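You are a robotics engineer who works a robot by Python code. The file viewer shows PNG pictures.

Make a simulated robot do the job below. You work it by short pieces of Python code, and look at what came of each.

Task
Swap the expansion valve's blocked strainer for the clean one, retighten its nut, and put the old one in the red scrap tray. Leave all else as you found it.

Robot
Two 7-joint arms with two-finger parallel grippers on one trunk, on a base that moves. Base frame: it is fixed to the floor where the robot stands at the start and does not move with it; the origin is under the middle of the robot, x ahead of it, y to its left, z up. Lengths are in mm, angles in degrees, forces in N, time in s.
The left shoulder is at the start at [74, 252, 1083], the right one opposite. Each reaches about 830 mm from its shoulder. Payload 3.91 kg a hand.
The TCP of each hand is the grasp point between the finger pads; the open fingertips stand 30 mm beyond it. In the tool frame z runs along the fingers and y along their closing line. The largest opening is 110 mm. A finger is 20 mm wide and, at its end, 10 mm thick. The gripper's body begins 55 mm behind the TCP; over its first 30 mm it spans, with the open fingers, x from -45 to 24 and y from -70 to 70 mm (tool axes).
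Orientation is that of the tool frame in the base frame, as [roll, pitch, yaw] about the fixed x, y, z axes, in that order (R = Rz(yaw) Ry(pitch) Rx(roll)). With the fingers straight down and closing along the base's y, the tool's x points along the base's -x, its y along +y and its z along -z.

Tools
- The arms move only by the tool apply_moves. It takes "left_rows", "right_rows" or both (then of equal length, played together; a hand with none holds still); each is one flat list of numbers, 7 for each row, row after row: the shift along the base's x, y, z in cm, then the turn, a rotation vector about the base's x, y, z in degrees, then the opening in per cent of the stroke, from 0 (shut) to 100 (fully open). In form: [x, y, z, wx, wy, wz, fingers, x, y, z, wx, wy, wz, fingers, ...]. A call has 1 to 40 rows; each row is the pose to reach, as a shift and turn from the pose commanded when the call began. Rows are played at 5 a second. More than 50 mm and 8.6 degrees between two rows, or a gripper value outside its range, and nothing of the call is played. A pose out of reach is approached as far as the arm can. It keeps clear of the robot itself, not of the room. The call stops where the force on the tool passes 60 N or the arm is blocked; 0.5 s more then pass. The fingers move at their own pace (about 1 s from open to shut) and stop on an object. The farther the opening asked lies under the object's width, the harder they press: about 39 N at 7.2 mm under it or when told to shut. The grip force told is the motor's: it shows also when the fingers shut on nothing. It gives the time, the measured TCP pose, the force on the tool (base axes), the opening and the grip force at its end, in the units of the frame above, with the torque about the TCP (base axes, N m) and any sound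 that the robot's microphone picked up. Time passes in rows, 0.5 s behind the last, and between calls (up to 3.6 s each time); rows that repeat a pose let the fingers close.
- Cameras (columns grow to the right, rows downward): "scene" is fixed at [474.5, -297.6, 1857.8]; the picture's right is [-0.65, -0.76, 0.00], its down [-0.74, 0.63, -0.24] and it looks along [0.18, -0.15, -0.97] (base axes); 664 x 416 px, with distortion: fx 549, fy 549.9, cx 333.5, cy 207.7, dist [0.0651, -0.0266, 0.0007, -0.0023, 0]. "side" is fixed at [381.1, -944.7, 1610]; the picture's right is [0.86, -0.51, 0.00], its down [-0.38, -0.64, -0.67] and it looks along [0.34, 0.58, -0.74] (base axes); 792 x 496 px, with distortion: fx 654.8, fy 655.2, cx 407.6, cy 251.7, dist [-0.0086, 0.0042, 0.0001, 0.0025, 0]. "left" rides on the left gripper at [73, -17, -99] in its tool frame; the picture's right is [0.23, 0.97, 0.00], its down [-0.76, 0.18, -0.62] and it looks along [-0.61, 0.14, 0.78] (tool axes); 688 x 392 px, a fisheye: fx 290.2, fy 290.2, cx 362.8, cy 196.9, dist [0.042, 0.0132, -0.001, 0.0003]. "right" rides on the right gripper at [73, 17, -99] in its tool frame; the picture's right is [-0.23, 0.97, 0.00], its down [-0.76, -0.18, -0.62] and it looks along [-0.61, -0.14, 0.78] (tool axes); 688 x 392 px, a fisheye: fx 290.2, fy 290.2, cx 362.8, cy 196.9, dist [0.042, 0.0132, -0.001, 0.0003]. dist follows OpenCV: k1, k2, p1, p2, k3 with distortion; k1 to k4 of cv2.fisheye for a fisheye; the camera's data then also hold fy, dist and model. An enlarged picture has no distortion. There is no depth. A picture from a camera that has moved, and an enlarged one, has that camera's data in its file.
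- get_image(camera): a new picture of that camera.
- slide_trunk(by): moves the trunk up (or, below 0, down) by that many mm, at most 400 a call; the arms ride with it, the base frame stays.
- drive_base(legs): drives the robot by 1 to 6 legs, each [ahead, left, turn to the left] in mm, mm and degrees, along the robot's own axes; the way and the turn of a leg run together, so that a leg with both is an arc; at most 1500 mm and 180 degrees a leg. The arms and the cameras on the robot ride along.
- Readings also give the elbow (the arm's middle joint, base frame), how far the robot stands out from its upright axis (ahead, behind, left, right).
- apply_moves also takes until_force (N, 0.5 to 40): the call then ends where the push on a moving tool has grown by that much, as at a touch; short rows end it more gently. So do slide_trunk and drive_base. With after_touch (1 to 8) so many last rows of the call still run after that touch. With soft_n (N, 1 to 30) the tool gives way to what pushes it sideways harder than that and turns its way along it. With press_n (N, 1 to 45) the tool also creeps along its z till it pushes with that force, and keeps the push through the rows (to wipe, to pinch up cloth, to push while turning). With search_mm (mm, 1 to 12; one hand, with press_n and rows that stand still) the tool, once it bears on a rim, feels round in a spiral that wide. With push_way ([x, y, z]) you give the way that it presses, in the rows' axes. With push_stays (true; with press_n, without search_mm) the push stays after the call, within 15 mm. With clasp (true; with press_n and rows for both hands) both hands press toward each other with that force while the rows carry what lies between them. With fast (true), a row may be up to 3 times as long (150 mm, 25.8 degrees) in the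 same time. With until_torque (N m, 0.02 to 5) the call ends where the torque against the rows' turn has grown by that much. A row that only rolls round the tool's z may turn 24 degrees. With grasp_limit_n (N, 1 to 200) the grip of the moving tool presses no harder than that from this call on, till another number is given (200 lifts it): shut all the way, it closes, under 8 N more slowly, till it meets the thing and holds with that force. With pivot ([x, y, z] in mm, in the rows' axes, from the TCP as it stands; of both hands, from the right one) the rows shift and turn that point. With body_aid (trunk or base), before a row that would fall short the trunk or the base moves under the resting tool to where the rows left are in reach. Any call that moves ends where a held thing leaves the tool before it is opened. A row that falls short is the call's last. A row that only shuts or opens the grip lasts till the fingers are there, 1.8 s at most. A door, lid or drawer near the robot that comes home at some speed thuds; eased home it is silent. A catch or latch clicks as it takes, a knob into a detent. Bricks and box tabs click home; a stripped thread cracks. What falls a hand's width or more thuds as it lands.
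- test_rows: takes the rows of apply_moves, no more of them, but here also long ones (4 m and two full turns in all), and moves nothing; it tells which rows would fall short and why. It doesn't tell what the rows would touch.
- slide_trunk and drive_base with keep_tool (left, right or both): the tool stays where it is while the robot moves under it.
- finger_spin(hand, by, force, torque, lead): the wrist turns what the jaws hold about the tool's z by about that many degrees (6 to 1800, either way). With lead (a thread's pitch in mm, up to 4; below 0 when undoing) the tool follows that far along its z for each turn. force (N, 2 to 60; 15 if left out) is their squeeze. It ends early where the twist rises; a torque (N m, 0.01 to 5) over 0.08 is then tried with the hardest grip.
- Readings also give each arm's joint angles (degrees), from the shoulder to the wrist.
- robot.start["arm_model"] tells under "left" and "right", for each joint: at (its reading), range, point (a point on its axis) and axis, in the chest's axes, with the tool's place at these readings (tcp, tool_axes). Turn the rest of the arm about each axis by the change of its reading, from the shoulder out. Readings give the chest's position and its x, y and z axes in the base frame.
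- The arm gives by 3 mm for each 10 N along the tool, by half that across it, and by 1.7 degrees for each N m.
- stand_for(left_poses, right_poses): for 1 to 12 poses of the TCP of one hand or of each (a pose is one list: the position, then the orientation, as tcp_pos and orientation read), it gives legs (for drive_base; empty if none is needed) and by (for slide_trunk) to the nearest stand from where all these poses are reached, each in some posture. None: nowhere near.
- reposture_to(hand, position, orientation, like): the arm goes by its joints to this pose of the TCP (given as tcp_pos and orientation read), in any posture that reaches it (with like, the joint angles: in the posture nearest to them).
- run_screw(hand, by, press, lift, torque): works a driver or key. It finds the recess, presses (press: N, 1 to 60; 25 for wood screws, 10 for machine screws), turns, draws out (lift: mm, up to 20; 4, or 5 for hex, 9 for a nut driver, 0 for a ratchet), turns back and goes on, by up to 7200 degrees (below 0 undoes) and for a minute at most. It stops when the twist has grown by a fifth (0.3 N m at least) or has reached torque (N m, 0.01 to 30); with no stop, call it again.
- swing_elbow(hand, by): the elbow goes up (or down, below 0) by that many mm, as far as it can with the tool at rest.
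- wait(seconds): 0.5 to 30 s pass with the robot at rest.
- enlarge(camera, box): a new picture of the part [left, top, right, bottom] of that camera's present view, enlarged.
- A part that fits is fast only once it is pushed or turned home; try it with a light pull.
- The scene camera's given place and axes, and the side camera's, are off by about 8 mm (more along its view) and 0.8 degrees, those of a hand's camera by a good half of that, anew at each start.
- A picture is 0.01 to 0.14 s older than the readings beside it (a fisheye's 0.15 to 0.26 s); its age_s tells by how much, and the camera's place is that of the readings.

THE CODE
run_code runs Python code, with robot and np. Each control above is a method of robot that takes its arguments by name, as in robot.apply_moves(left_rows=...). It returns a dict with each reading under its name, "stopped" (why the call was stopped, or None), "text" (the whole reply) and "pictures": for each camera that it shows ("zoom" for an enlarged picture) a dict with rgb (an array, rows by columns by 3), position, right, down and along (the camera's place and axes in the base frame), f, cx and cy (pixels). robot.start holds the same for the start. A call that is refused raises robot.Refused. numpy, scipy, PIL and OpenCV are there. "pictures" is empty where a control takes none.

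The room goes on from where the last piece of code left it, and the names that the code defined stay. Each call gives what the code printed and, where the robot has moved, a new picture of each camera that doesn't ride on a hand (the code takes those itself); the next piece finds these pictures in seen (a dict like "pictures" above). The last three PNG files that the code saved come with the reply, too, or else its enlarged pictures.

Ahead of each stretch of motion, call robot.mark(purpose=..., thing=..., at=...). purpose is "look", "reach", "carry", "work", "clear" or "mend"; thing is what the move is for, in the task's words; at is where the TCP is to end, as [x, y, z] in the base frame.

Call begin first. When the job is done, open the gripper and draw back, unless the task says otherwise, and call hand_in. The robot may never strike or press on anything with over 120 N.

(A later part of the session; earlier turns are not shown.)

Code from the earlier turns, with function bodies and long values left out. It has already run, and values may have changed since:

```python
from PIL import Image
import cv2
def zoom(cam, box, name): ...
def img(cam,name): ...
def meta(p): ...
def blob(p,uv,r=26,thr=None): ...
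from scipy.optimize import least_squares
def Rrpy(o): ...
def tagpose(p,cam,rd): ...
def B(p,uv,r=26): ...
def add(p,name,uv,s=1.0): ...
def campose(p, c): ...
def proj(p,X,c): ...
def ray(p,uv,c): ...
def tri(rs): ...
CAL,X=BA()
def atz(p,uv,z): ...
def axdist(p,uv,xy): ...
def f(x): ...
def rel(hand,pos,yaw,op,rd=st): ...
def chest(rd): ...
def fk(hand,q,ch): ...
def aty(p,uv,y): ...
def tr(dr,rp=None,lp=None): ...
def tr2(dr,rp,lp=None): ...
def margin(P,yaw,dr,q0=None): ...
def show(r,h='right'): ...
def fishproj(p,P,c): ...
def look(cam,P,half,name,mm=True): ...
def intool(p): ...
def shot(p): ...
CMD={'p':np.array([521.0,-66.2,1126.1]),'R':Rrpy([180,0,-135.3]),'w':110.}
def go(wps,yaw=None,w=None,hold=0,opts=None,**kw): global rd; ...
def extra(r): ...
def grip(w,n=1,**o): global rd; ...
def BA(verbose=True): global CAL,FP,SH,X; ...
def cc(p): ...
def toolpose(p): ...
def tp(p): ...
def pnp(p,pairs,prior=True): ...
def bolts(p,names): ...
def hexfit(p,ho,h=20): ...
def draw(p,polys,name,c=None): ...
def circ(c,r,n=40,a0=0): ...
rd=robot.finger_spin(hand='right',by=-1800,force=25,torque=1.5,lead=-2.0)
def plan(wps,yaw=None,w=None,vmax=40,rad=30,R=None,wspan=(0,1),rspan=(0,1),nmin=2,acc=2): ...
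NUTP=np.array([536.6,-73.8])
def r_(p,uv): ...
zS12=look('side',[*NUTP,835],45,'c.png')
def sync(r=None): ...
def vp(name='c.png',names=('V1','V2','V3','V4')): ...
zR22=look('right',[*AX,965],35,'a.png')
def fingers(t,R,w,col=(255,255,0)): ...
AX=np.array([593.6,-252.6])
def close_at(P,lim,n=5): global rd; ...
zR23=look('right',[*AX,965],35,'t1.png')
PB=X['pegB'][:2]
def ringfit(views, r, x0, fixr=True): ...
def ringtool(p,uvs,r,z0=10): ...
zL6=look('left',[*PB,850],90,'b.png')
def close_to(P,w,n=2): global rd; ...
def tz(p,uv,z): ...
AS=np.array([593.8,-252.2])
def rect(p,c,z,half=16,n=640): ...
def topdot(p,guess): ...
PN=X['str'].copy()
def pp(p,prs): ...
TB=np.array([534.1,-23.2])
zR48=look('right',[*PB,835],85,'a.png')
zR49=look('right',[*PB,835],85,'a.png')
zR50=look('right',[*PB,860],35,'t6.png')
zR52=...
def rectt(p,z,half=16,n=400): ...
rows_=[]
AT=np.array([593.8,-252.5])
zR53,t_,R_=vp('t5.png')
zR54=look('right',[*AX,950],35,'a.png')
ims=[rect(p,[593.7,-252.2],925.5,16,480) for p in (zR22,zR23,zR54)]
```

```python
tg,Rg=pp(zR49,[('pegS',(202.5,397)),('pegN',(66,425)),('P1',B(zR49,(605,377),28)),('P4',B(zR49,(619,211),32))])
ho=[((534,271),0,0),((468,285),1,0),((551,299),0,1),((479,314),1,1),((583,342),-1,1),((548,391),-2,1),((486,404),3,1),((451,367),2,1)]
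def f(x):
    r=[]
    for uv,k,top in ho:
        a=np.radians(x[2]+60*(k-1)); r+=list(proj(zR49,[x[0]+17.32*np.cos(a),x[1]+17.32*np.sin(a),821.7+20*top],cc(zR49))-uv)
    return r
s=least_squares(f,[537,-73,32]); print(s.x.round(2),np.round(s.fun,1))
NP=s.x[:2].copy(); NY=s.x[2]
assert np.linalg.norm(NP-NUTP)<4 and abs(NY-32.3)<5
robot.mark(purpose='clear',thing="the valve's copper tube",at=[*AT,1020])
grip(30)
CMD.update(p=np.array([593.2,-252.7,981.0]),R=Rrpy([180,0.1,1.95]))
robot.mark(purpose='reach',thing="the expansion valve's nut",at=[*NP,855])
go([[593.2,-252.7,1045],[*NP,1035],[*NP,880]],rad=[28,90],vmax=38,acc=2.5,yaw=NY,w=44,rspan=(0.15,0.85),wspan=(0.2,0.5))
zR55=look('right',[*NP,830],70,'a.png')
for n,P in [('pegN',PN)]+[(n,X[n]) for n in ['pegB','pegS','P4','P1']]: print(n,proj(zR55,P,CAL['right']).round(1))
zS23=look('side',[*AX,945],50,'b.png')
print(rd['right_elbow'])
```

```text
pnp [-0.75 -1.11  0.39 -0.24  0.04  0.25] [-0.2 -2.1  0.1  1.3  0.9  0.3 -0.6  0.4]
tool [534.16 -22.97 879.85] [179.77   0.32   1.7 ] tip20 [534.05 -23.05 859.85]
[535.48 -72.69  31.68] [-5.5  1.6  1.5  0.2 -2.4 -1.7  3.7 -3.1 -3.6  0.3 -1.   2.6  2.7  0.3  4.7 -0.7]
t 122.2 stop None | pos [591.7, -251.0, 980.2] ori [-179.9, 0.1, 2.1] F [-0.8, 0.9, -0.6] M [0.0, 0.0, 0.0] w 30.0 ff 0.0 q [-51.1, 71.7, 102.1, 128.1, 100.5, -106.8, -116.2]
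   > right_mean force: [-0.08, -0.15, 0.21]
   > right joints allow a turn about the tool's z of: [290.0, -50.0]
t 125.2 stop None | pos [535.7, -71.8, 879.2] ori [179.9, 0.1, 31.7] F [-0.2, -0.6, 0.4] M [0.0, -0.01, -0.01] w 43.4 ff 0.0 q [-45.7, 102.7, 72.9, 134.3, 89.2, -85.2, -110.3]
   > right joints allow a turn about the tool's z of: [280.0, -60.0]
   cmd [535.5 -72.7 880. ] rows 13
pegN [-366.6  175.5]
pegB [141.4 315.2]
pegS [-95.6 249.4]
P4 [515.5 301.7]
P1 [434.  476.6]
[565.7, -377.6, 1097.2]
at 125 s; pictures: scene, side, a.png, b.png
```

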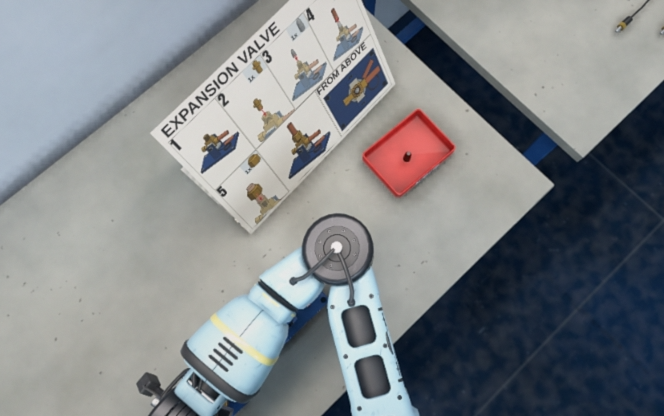

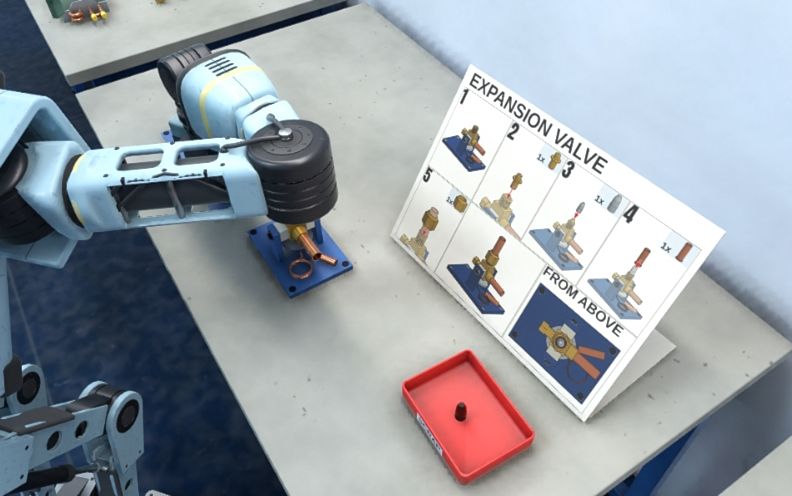

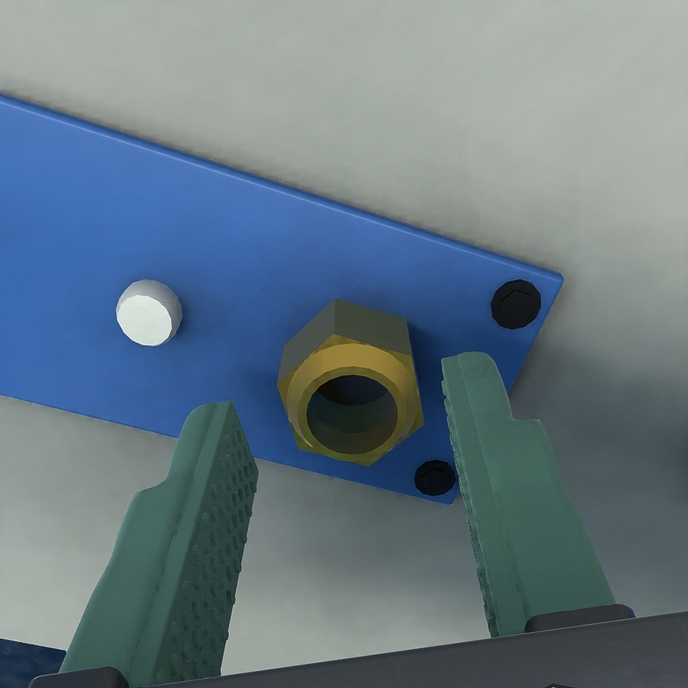

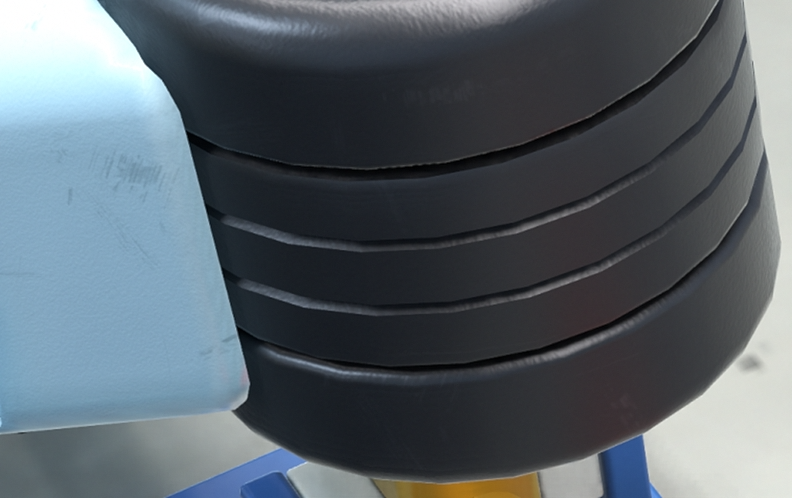

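```python
t_,R_=pp(zR55,[('pegB',(145,320.5)),('P1',B(zR55,(434,478),22)),('P4',B(zR55,(516,304),34))])
ho2=[((337,298),0,0),((334,335),0,1),((284,346),-1,0),((277,387),-1,1),((408,319),1,0),((413,357),1,1),((425,424),2,1),((370,466),3,1),((298,450),-2,1)]
def f(x):
    r=[]
    for uv,k,top in ho:
        a=np.radians(x[2]+60*(k-1)); r+=list(proj(zR49,[x[0]+x[5]*np.cos(a),x[1]+x[5]*np.sin(a),x[3]+x[4]*top],cc(zR49))-uv)
    for uv,k,top in ho2:
        a=np.radians(x[2]-60*k); r+=list(proj(zR55,[x[0]+x[5]*np.cos(a),x[1]+x[5]*np.sin(a),x[3]+x[4]*top],cc(zR55))-uv)
    return r
s=least_squares(f,[537,-73,32,822,20,17.3]); print(s.x.round(2),np.round(s.fun,1))
zL10=look('left',[*NP,835],45,'a.png')
pol=[(circ([s.x[0],s.x[1],s.x[3]+k*s.x[4]],s.x[5],6,s.x[2]),(255,0,0)) for k in (0,1)]+[(circ(X['P4'],5.65),(0,255,255)),(circ(X['pegB'],6),(0,255,255))]
draw(zL10,pol,'a.png'); draw(zS12,pol,'b.png')
```

```text
pnp [-1.04 -0.97 -1.72 -0.2   0.14  0.36] [-0.2 -0.6  1.1  0.2 -0.8  0.5]
tool [536.4  -71.16 879.41] [179.56   0.39  31.5 ] tip20 [536.36 -71.36 859.41]
[524.67 -77.63  31.92 798.85  22.64  20.37] [-4.9 -0.1  0.5 -0.9 -2.1 -3.9  2.3 -4.7 -2.2 -0.8 -0.3  2.8  2.1  0.9  3.  -0.7 -1.2  1.1  0.5 -0.1 -0.5  0.9 -0.  -1.1 -1.1  1.2  0.   0.5  0.8  1.7 -0.9
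  2.2  0.5  0.5]
at 125 s; pictures: a.png, b.png
```

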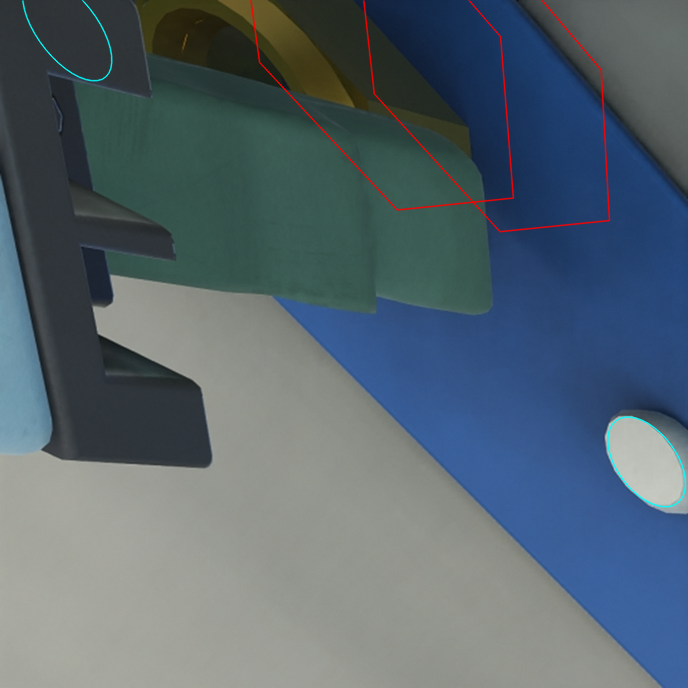

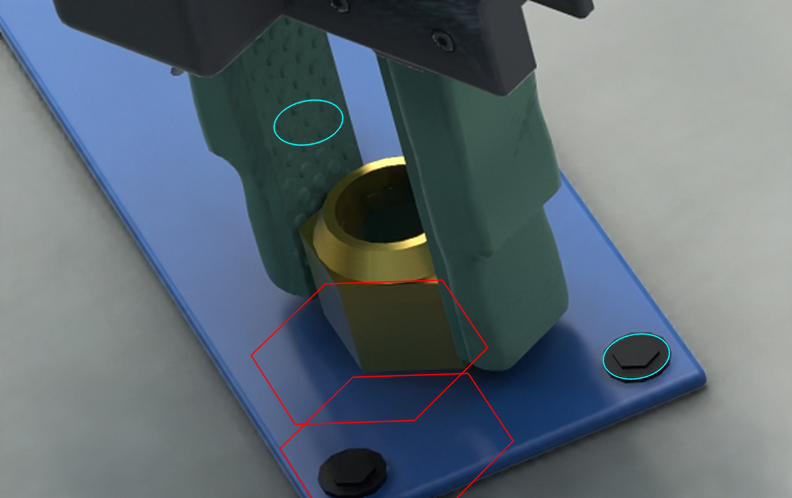

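```python
def f(x):
    r=[]
    for uv,k,top in ho2:
        a=np.radians(x[2]-60*k); r+=list(proj(zR55,[x[0]+x[4]*np.cos(a),x[1]+x[4]*np.sin(a),821.7+x[3]*top],cc(zR55))-uv)
    return r
s=least_squares(f,[537,-73,32,20,17.3]); print(s.x.round(2),np.round(s.fun,1))
pol=[(circ([s.x[0],s.x[1],821.7+k*s.x[3]],s.x[4],6,s.x[2]),(255,0,0)) for k in (0,1)]+[(circ(X['P4'],5.65),(0,255,255)),(circ(X['pegS'],4),(0,255,255))]
draw(zL6,pol,'a.png'); draw(zS12,pol,'b.png')
NP=s.x[:2].copy(); NY=s.x[2]
```

```text
[535.93 -73.66  32.13  20.06  17.63] [-1.2  0.2  0.5 -0.4  0.1 -0.   0.5 -1.4 -1.4 -0.  -0.2 -0.2  0.8  0.8 -0.5  1.3  1.2 -0.1]
at 125 s; pictures: a.png, b.png
```

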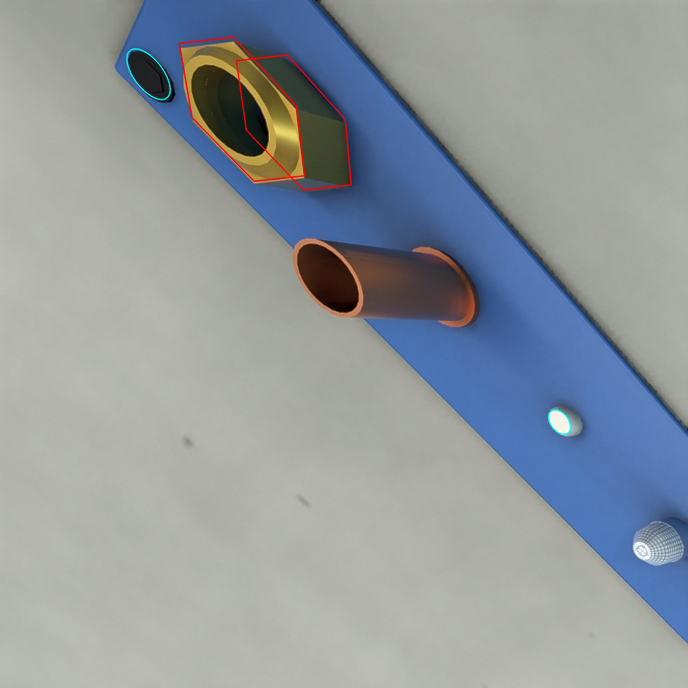

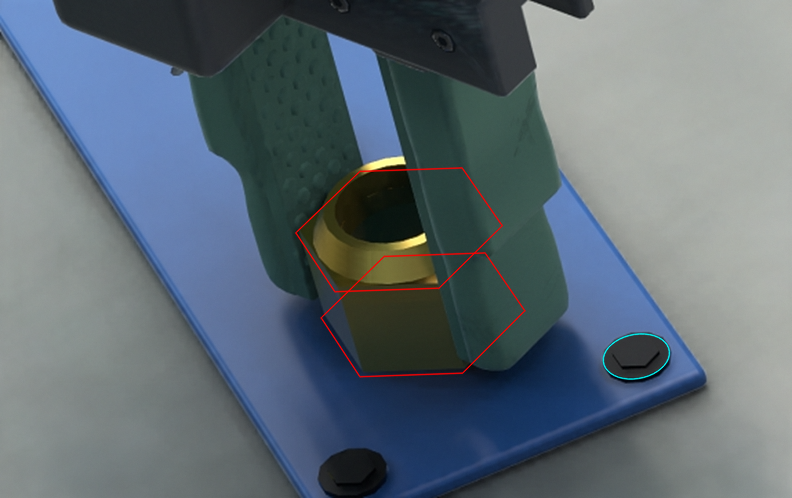

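```python
NP=np.array([536.4,-73.5])
CMD.update(p=np.array([536.2,-72.3,878.7]),R=Rrpy([179.9,0.1,31.6]))
go([[*NP,855]],vmax=9,w=37,yaw=32.1)
zR56=look('right',[*NP,830],70,'a.png')
for n in ['pegB','P4','P1']: print(n,proj(zR56,X[n],CAL['right']).round(1))
zR57=look('right',[*NP,835],32,'b.png')
print(rd['right_elbow'])
```

```text
t 126.4 stop None | pos [535.9, -72.3, 855.3] ori [179.9, 0.0, 32.0] F [-0.3, 0.3, 0.0] M [0.01, 0.03, 0.0] w 37.4 ff 0.2 q [-47.9, 102.9, 70.3, 134.1, 85.5, -82.0, -110.4]
   > right joints allow a turn about the tool's z of: [280.0, -60.0]
   cmd [536.4 -73.5 855. ] rows 5
pegB [141.7 311. ]
P4 [507.  298.9]
P1 [425.8 458.3]
[569.5, -374.0, 1091.0]
at 126 s; pictures: scene, side, a.png, b.png
```

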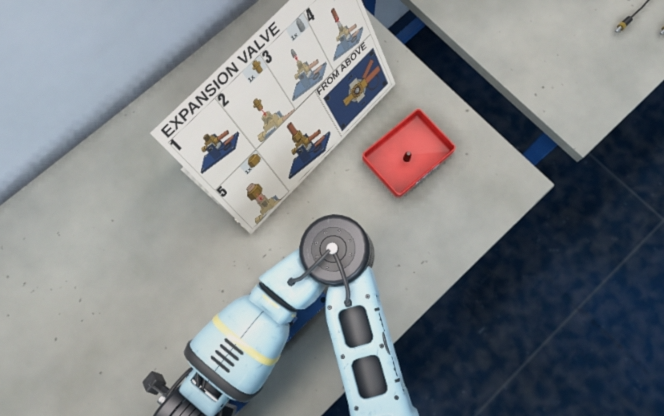

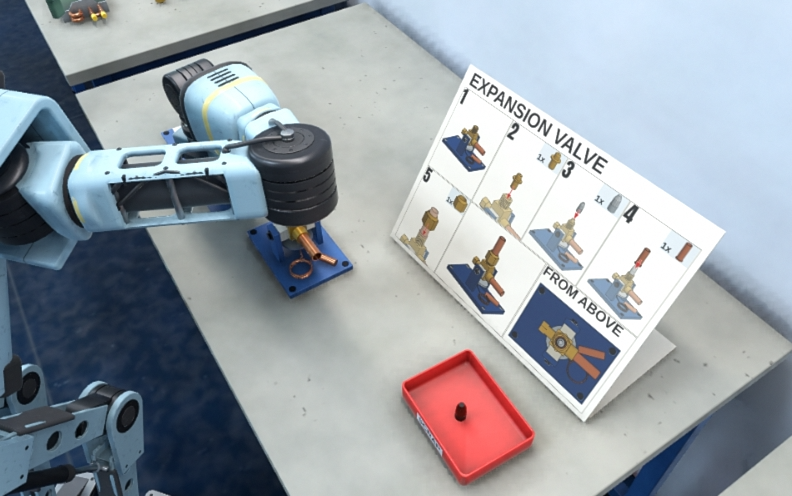

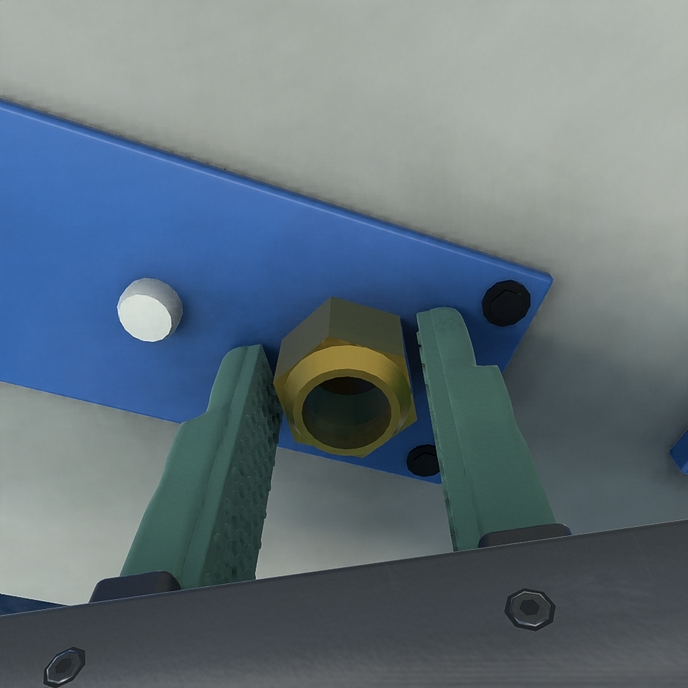

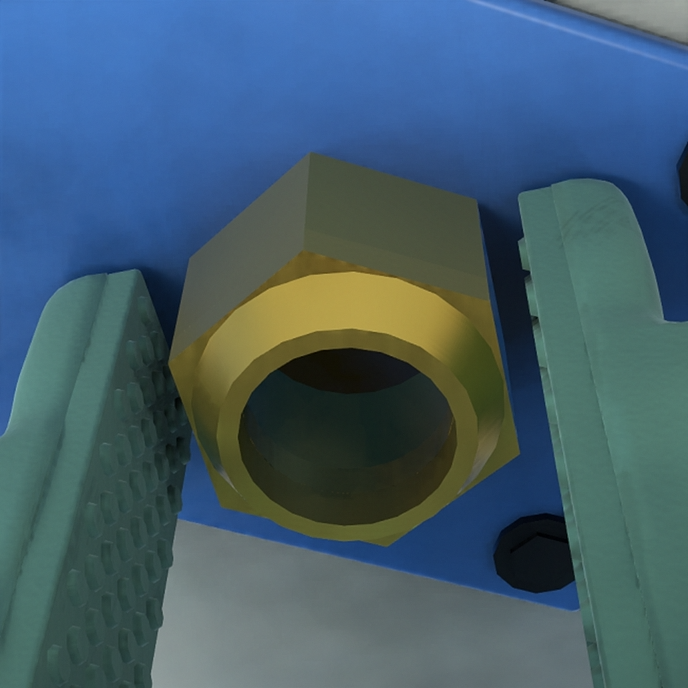

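```python
t_,R_=pp(zR56,[('pegB',(145,317)),('P1',(425.3,460.5)),('P4',B(zR56,(506,303),34))])
ho3=[((311,152),0,0),((304,250),0,1),((190,259),-1,0),((168,365),-1,1),((477,200),1,0),((491,300),1,1),((520,454),2,1),((387,547),3,1),((220,507),-2,1)]
hexfit(zR57,ho3)
def hexfit2(p,ho,zb):
    q=intool(p)
    def f(x):
        r=[]
        for uv,k,top in ho:
            a=np.radians(x[3]+60*k); r+=list(proj(q,[x[0]+x[2]*np.cos(a),x[1]+x[2]*np.sin(a),zb-top*x[4]],CAL['right'])-uv)
        return r
    s=least_squares(f,[0,0,17.3,0,20]); print(zb,'x,y,r,ang,h',s.x.round(2),np.abs(s.fun).max().round(1)); return s.x
for zb in (32,33,34): hexfit2(zR57,ho3,zb)
```

```text
pnp [-0.7  -0.9  -1.81 -0.04  0.17  0.23] [-0.3 -0.5  1.  -0.  -0.6  0.5]
tool [536.45 -72.84 855.17] [179.64   0.17  31.96] tip20 [536.47 -72.98 835.17]
hex in tool x,y,zbottom,ang,h [ 0.29  0.46 31.55 -0.36 19.76] [-0.4 -0.1 -1.  -0.3 -0.4 -0.3  0.1 -1.4  0.4  0.3 -0.5  1.5  0.5  0.2  0.2 -0.   1.2  0.1]
32 x,y,r,ang,h [ 0.03  0.4  17.38 -0.36 19.83] 1.5
33 x,y,r,ang,h [-0.54  0.26 17.51 -0.36 19.98] 1.5
34 x,y,r,ang,h [-1.12  0.11 17.65 -0.36 20.13] 1.5
at 126 s; pictures: none, as the robot has not moved
```

```python
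CMD.update(p=np.array([536.4,-73.1,855.0]))
close_to([536.6,-73.4,854.7],25.3)
if 28<rd['right_grip_width']<32 and rd['right_finger_force']>10:
    robot.mark(purpose='carry',thing="the expansion valve's nut",at=[*AX,952])
    go([[536.6,-73.4,1042],[593.5,-252.5,1040],[593.5,-252.5,1018]],rad=[115,18],vmax=34,acc=3)
    zR58,t_,R_=vp('a.png')
    zR59=look('right',[*AX,975],42,'b.png')
    print(rd['right_elbow'])
```

```text
t 127.4 stop None | pos [534.8, -72.4, 854.2] ori [179.9, 0.0, 32.5] F [0.4, -0.2, -0.8] M [0.0, 0.02, 0.01] w 29.9 ff 23.2 q [-47.9, 102.8, 70.2, 134.2, 85.4, -81.9, -110.7]
   > right_mean force: [-0.19, -0.2, 0.17]
   > right joints allow a turn about the tool's z of: [280.0, -60.0]
t 131.0 stop None | pos [591.2, -252.5, 1018.0] ori [-180.0, -0.2, 32.4] F [0.2, 0.0, -0.5] M [-0.01, 0.0, 0.02] w 29.9 ff 23.6 q [-53.9, 73.7, 111.2, 125.9, 104.7, -111.7, -145.4]
   > right joints allow a turn about the tool's z of: [310.0, -20.0]
   cmd [ 593.5 -252.5 1018. ] rows 14
V1 [458.8 461.2] [456.7 459.9 345. ] 393
V2 [162.4 371.4] [163.5 371.8 451. ] 512
V3 [196.1 124.1] [196.2 128.8 891. ] 969
V4 [552.1 258.8] [547.5 260.2 664. ] 701
pnp [ 0.83  0.97 -3.78 -0.05 -0.09  0.11] [-0.4  0.2 -0.1  0.5  0.2 -0.3  0.2 -0.3]
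tool [ 592.91 -253.39 1020.33] [179.98  -0.11  32.19] tip20 [ 592.95 -253.38 1000.33]
[453.5, -504.5, 1087.9]
at 131 s; pictures: scene, side, a.png, b.png
```

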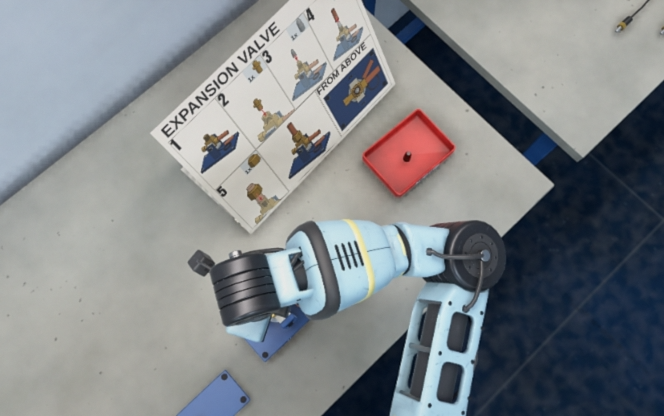

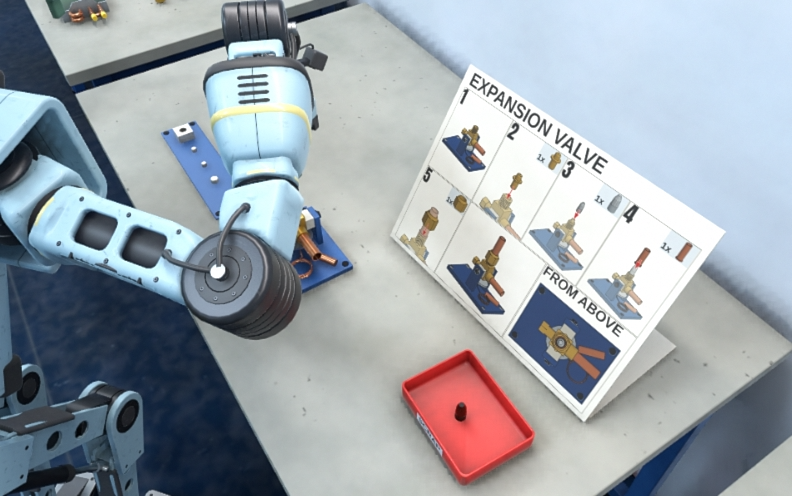

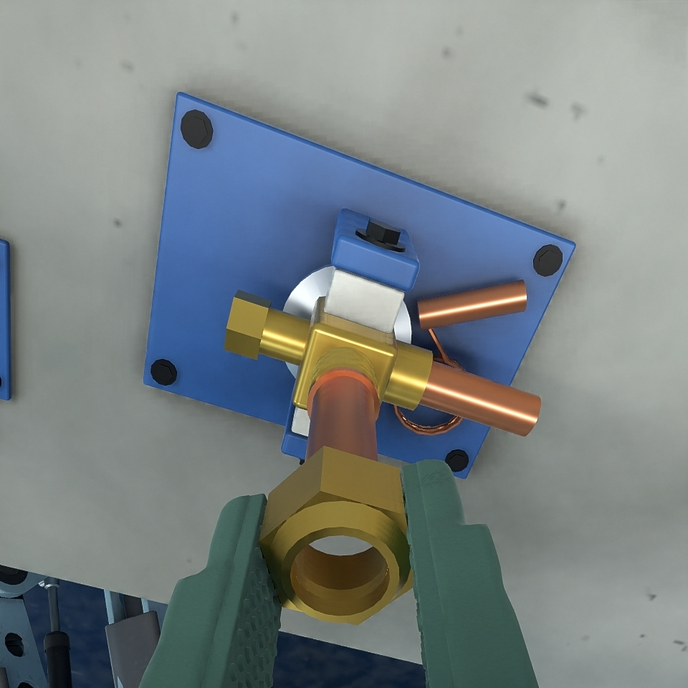

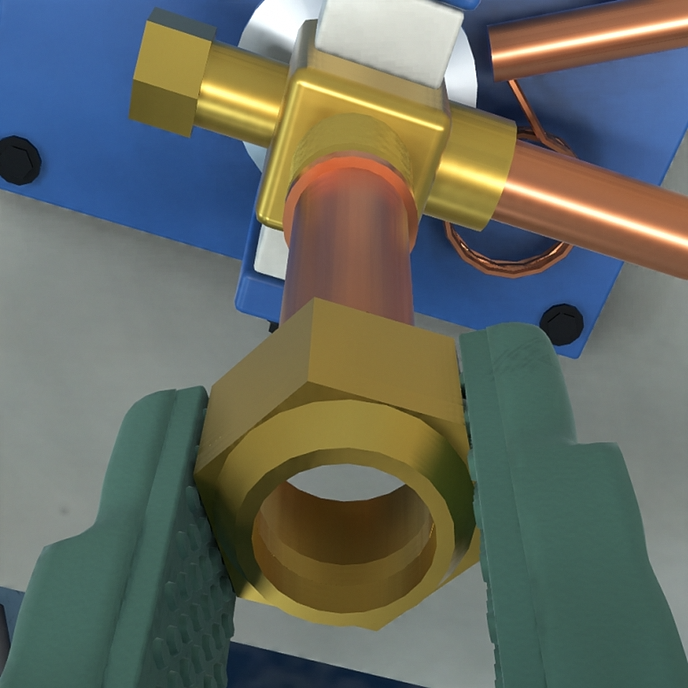

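```python
hx=hexfit(zR59,[((315,297),0,0),((308,381),0,1),((212,388),-1,0),((195,475),-1,1),((457,339),1,0),((376,631),3,1),((237,598),-2,1)])
fl=ringfit([(zR59,[(283,220),(418,220),(351,156),(303,175),(398,175)],0)],11.2,[*AX,925.5])
def ringxy(p,uvs,z):
    Q=[]
    for uv in uvs:
        o,d=r_(p,uv); Q.append((o+d*(z-o[2])/d[2])[:2])
    Q=np.array(Q); s=least_squares(lambda x:np.linalg.norm(Q-x[:2],axis=1)-x[2],[*Q.mean(0),10]); return s.x.round(2)
print(ringxy(zR59,[(283,220),(418,220),(351,156),(303,175),(398,175)],925.5))
AN=np.array([593.4,-252.6])
CMD.update(p=np.array([592.8,-252.9,1017.6]),R=Rrpy([180,-0.15,32.3]))
go([[*AN,1013],[*AN,1000]],rad=1.5,yaw=32.3,vmax=4.5,acc=1.5,opts=dict(until_force=4))
zR60,t_,R_=vp('a.png')
zR61=look('right',[*AX,965],38,'b.png')
pol=[(circ([*AN,z],r),(0,255,255)) for z,r in ((925.5,11.2),(955,9.5))]+[(circ(t_+R_@[0,0,7],10),(255,0,0))]
draw(zR61,pol,'b.png')
```

```text
hex in tool x,y,zbottom,ang,h [ 0.19  0.11 30.51  0.2  19.65] [ 0.3  0.7  0.7 -0.4 -0.  -1.2 -1.5  0.7 -1.1  0.7  1.4  0.6  0.3 -1. ]
ring [ 593.55 -252.83  925.88] [ 0.02 -0.02  0.   -0.03  0.02]
[ 593.41 -252.88   11.22]
t 132.5 stop None | pos [591.6, -251.3, 999.8] ori [-180.0, -0.1, 32.4] F [0.8, 0.0, -1.4] M [0.03, 0.0, 0.0] w 29.9 ff 23.5 q [-50.0, 73.1, 104.9, 127.1, 102.4, -110.1, -145.5]
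   > right joints allow a turn about the tool's z of: [320.0, -20.0]
   cmd [ 593.4 -252.6 1000. ] rows 6
V1 [453.7 456.4] [452.5 457.  299. ] 362
V2 [166.  371.2] [168.  373.2 410. ] 477
V3 [197.4 131.5] [199.3 138.9 849. ] 936
V4 [546.4 262.2] [542.2 266.1 614. ] 664
pnp [ 0.49  0.82 -4.05  0.08 -0.05  0.03] [ 0.   0.4 -0.  -0.4  0.   0.1]
tool [ 593.92 -251.11 1002.82] [179.96  -0.12  32.21] tip20 [ 593.96 -251.1   982.82]
at 132 s; pictures: scene, side, a.png, b.png
```

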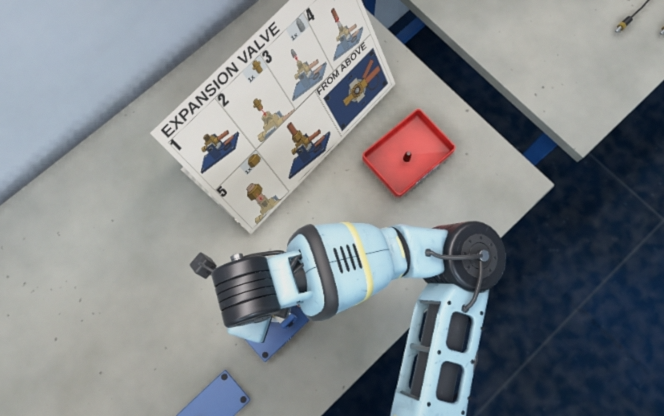

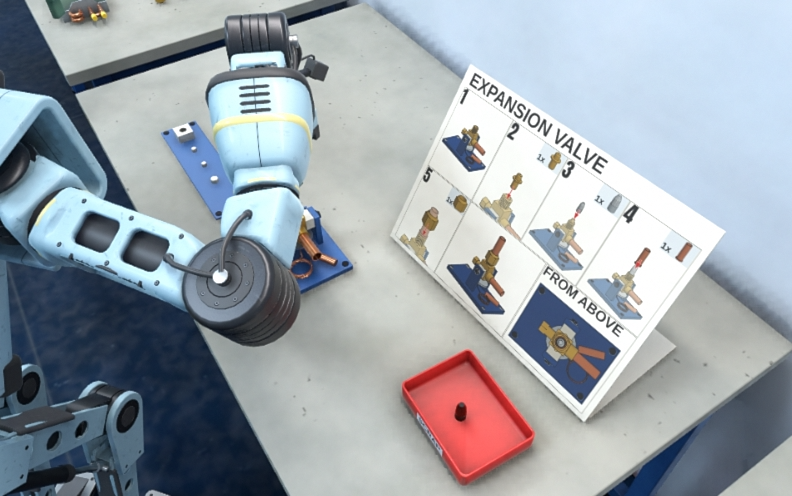

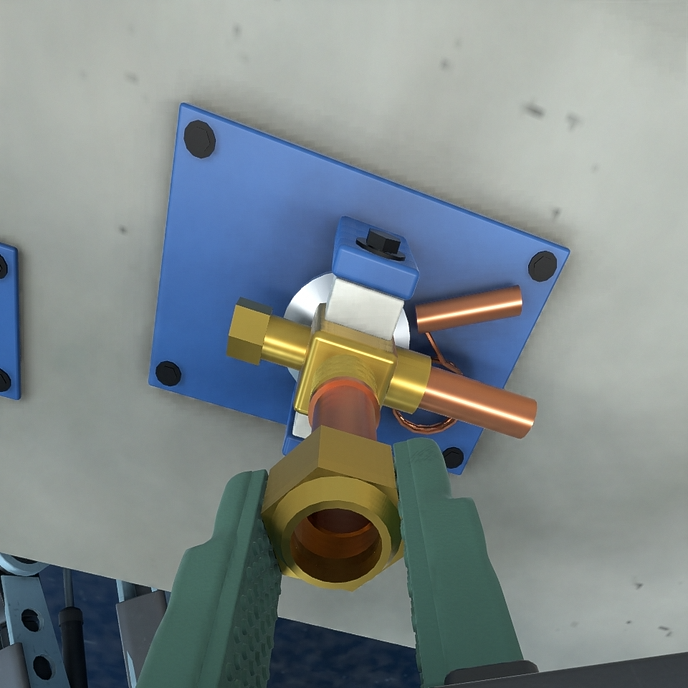

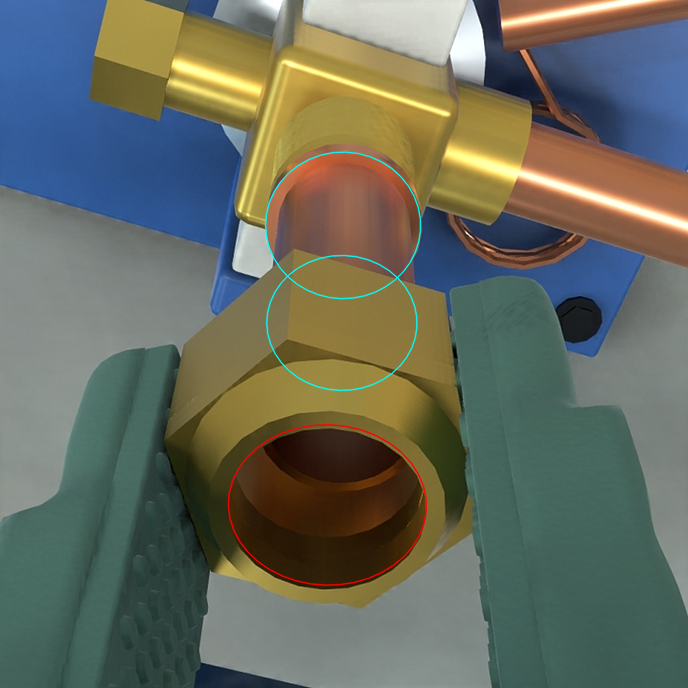

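```python
CMD.update(p=np.array([593.85,-251.2,1000.0]))
# short first steps for the centring and the nut's narrow neck, then longer ones down the tube
dz=[0.3,0.9,1.8,3,4.5,6.5,9,12.5,17,22,27,32,36.5,40,42.5,44.5,46.3,48,49.5,51,52.5]
d=(AN-CMD['p'][:2])/10
rows=sum([[float(d[0])*min(1,(i+1)/1.3),float(d[1])*min(1,(i+1)/1.3),-z/10,0,0,0,CMD['w']/1.1] for i,z in enumerate(dz)],[])
rd=robot.apply_moves(right_rows=rows,until_force=4); CMD['p']=np.array([*AN,1000-dz[-1]])
if rd['stopped']: sync()
show(rd); extra(rd); print(CMD['p'])
zR62,t_,R_=vp('a.png')
zR63=look('right',[*AX,CMD['p'][2]-25],40,'b.png')
```

```text
t 134.9 stop stopped in row 9 (right hand): the force on the tool changed by as much as was asked; the commanded pose now lies on the row's line, as far along as the tool got | pos [593.6, -252.8, 989.3] ori [-180.0, -0.2, 32.4] F [-0.5, 0.5, 1.8] M [0.03, -0.01, -0.01] w 29.9 ff 23.4 q [-50.1, 72.1, 103.1, 127.6, 101.2, -108.5, -146.3]
   > right joints allow a turn about the tool's z of: [320.0, -20.0]
   > stopped in row 9 (right hand): the force on the tool changed by as much as was asked; the commanded pose now lies on the row's line, as far along as the tool got
[ 593.4  -252.6   990.35]
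V1 [457.2 455. ] [461.1 456.6 243. ] 350
V2 [172.1 371.2] [173.9 373.8 412. ] 464
V3 [200.8 134.5] [202.6 137.9 883. ] 925
V4 [548.2 264.1] [550.  266.6 625. ] 650
pnp [-0.23 -0.85  0.06  0.06 -0.12  0.  ] [ 0.   0.1  0.1 -0.1 -0.1 -0. ]
tool [ 593.39 -253.82  990.57] [-180.     -0.2    32.22] tip20 [ 593.45 -253.78  970.57]
at 135 s; pictures: scene, side, a.png, b.png
```

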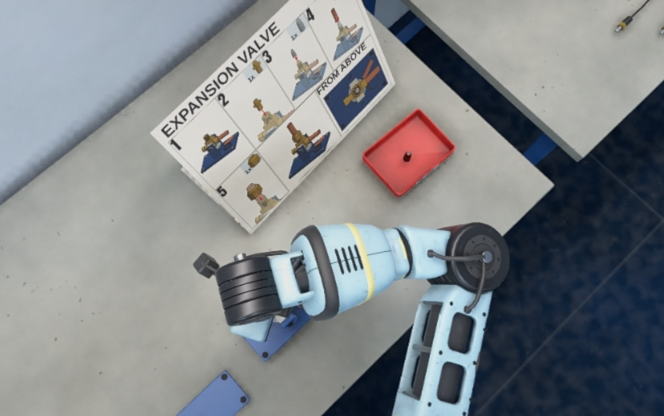

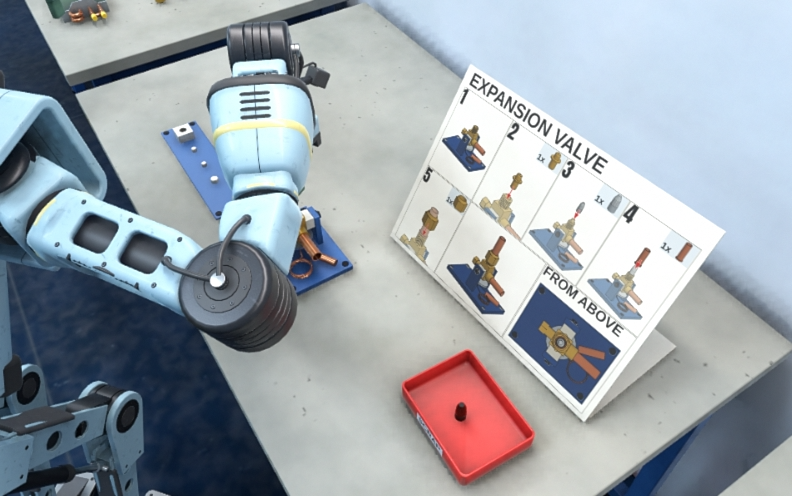

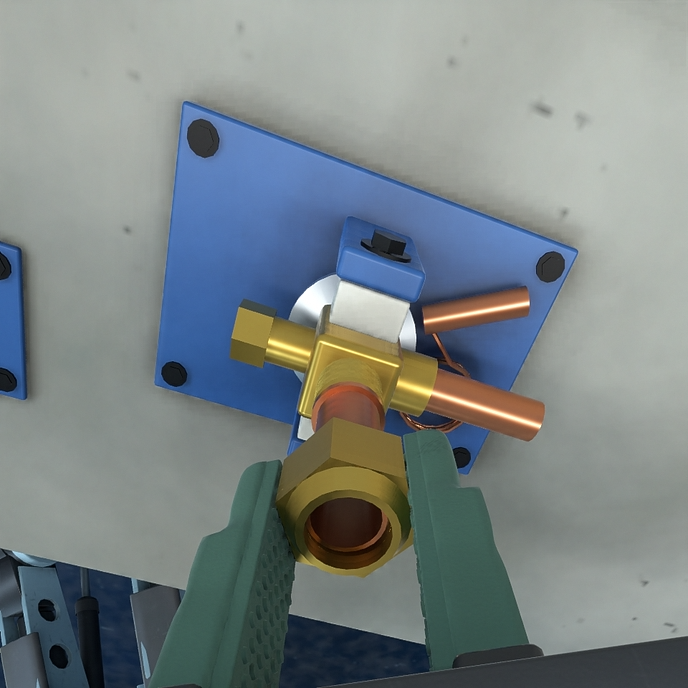

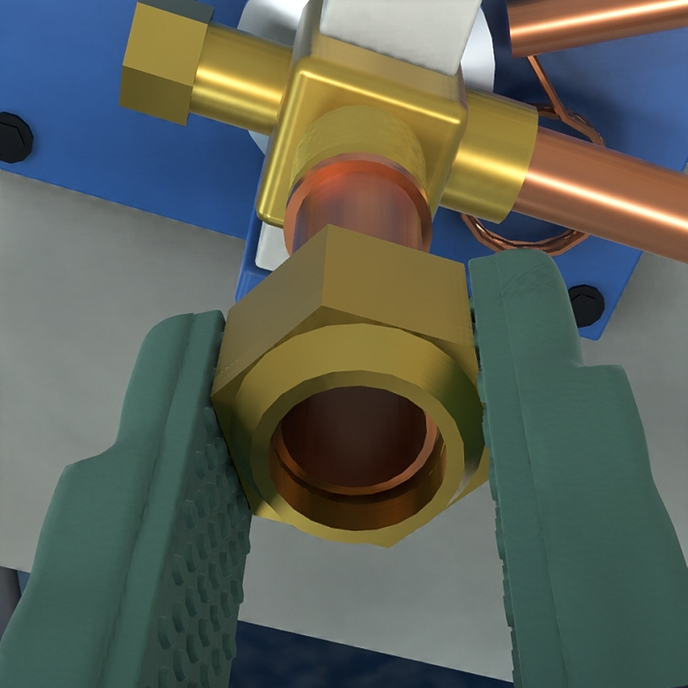

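```python
zR64=look('right',[*AX,980],16,'a.png')
im1=rectt(zR64,t_[2]-978.3,14,560); cv2.circle(im1,(280,280),int(8.3*20),(0,255,255),1,cv2.LINE_AA); cv2.circle(im1,(280,280),int(10*20),(255,0,0),1,cv2.LINE_AA)
im2=rectt(zR64,6.5,14,560); cv2.circle(im2,(280,280),int(10*20),(255,0,0),1,cv2.LINE_AA)
g=lambda im:(255*(im/255.)**0.6).astype(np.uint8)
Image.fromarray(g(np.hstack([im1,im2]))).save('b.png')
ims=[rect(p,[593.7,-252.2],925.5,16,400) for p in (zR59,zR61,zR63)]
for im in ims: cv2.circle(im,(200,200),int(11.2*12.5),(0,255,255),1,cv2.LINE_AA)
Image.fromarray(np.hstack(ims)).save('c.png')
```

```text
at 135 s; pictures: a.png, b.png, c.png
```

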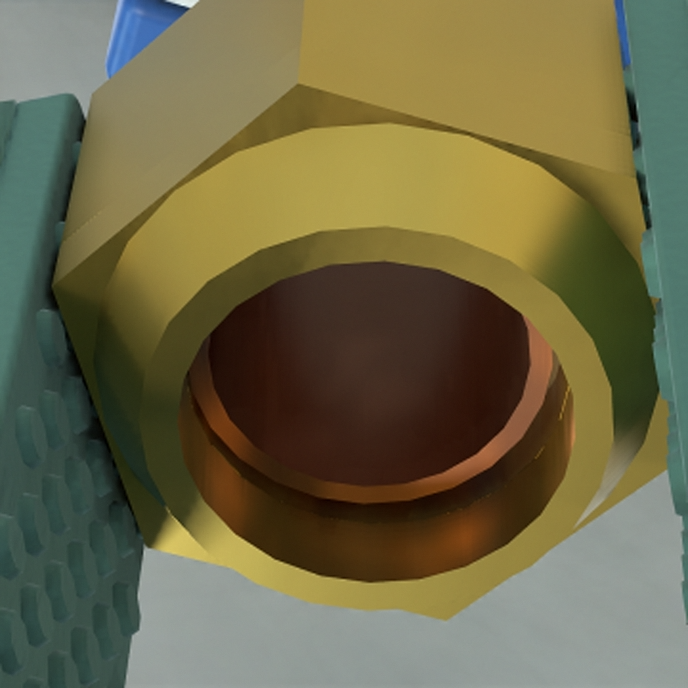

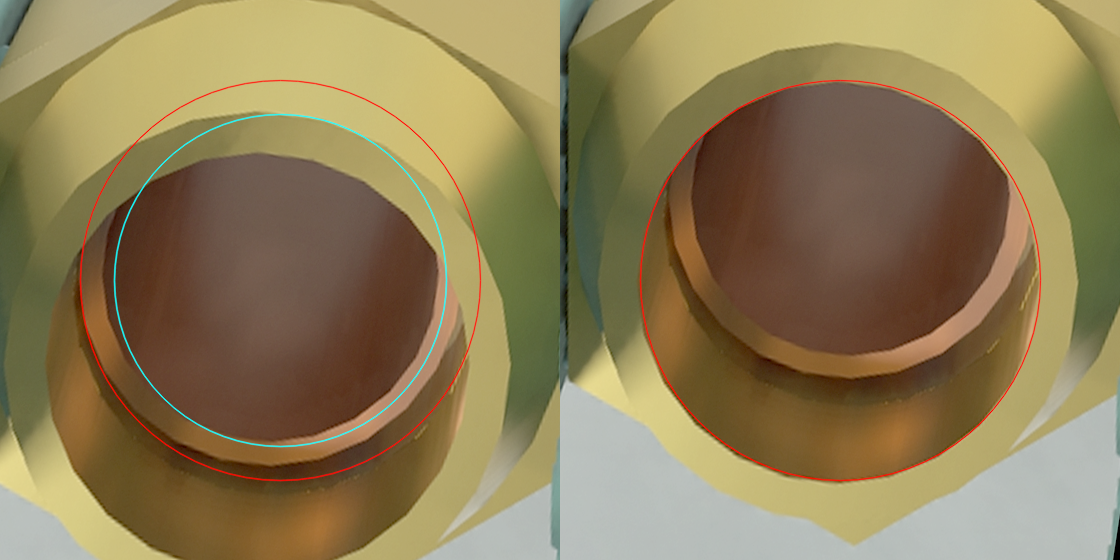

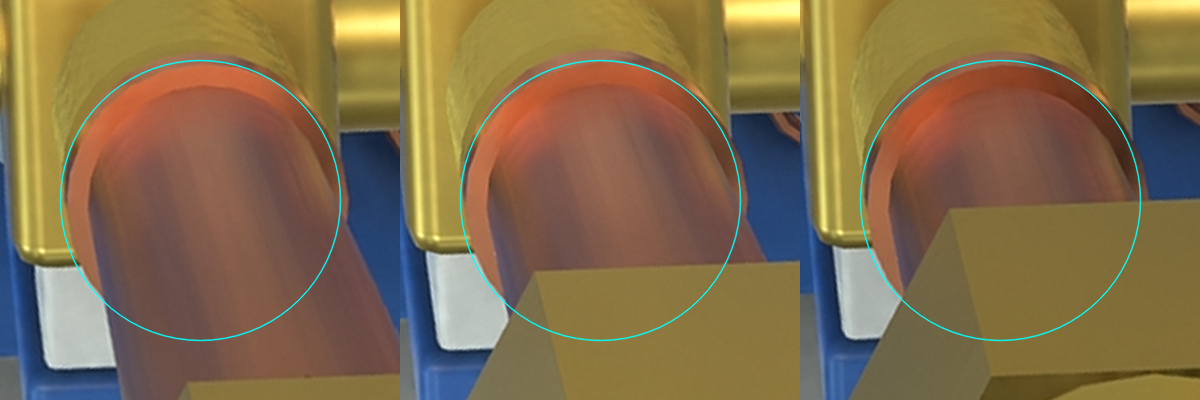

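```python
def nudge(steps,**o):
    global rd
    rows=sum([[s[0]/10,s[1]/10,s[2]/10,0,0,0,CMD['w']/1.1] for s in steps],[])
    rd=robot.apply_moves(right_rows=[float(x) for x in rows],**o); CMD['p']=CMD['p']+steps[-1]
    if rd['stopped']: sync()
    show(rd); extra(rd); print(CMD['p'])
nudge([[0,0.2,0.8],[0.05,0.55,1.0]])
def neck():
    global t_,R_
    p,t_,R_=vp('t5.png')
    z=look('right',[*AX,980],16,'t6.png')
    im1=rectt(z,t_[2]-978.3,14,560); cv2.circle(im1,(280,280),int(8.3*20),(0,255,255),1,cv2.LINE_AA); cv2.circle(im1,(280,280),int(10*20),(255,0,0),1,cv2.LINE_AA)
    Image.fromarray(g(im1)).save('a.png')
neck()
```

```text
t 135.5 stop None | pos [592.0, -253.4, 990.9] ori [-180.0, -0.1, 32.4] F [0.5, -0.5, -1.0] M [0.01, 0.0, 0.04] w 29.9 ff 23.1 q [-50.0, 72.1, 103.3, 127.4, 101.4, -108.8, -146.5]
   > right joints allow a turn about the tool's z of: [320.0, -20.0]
[ 593.45 -252.05  991.35]
V1 [455.9 455.9] [459.7 455.5 255. ] 351
V2 [170.5 372.2] [171.8 372.4 417. ] 464
V3 [199.2 135.6] [200.6 135.6 881. ] 923
V4 [546.9 264.9] [549.  264.7 626. ] 651
pnp [-0.18 -0.33  0.41 -0.02 -0.11 -0.02] [ 0.2  0.2  0.  -0.3 -0.2  0.1]
tool [ 593.23 -254.02  991.27] [-179.96   -0.17   32.2 ] tip20 [ 593.27 -253.97  971.27]
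at 136 s; pictures: scene, side, t5.png, t6.png, a.png
```

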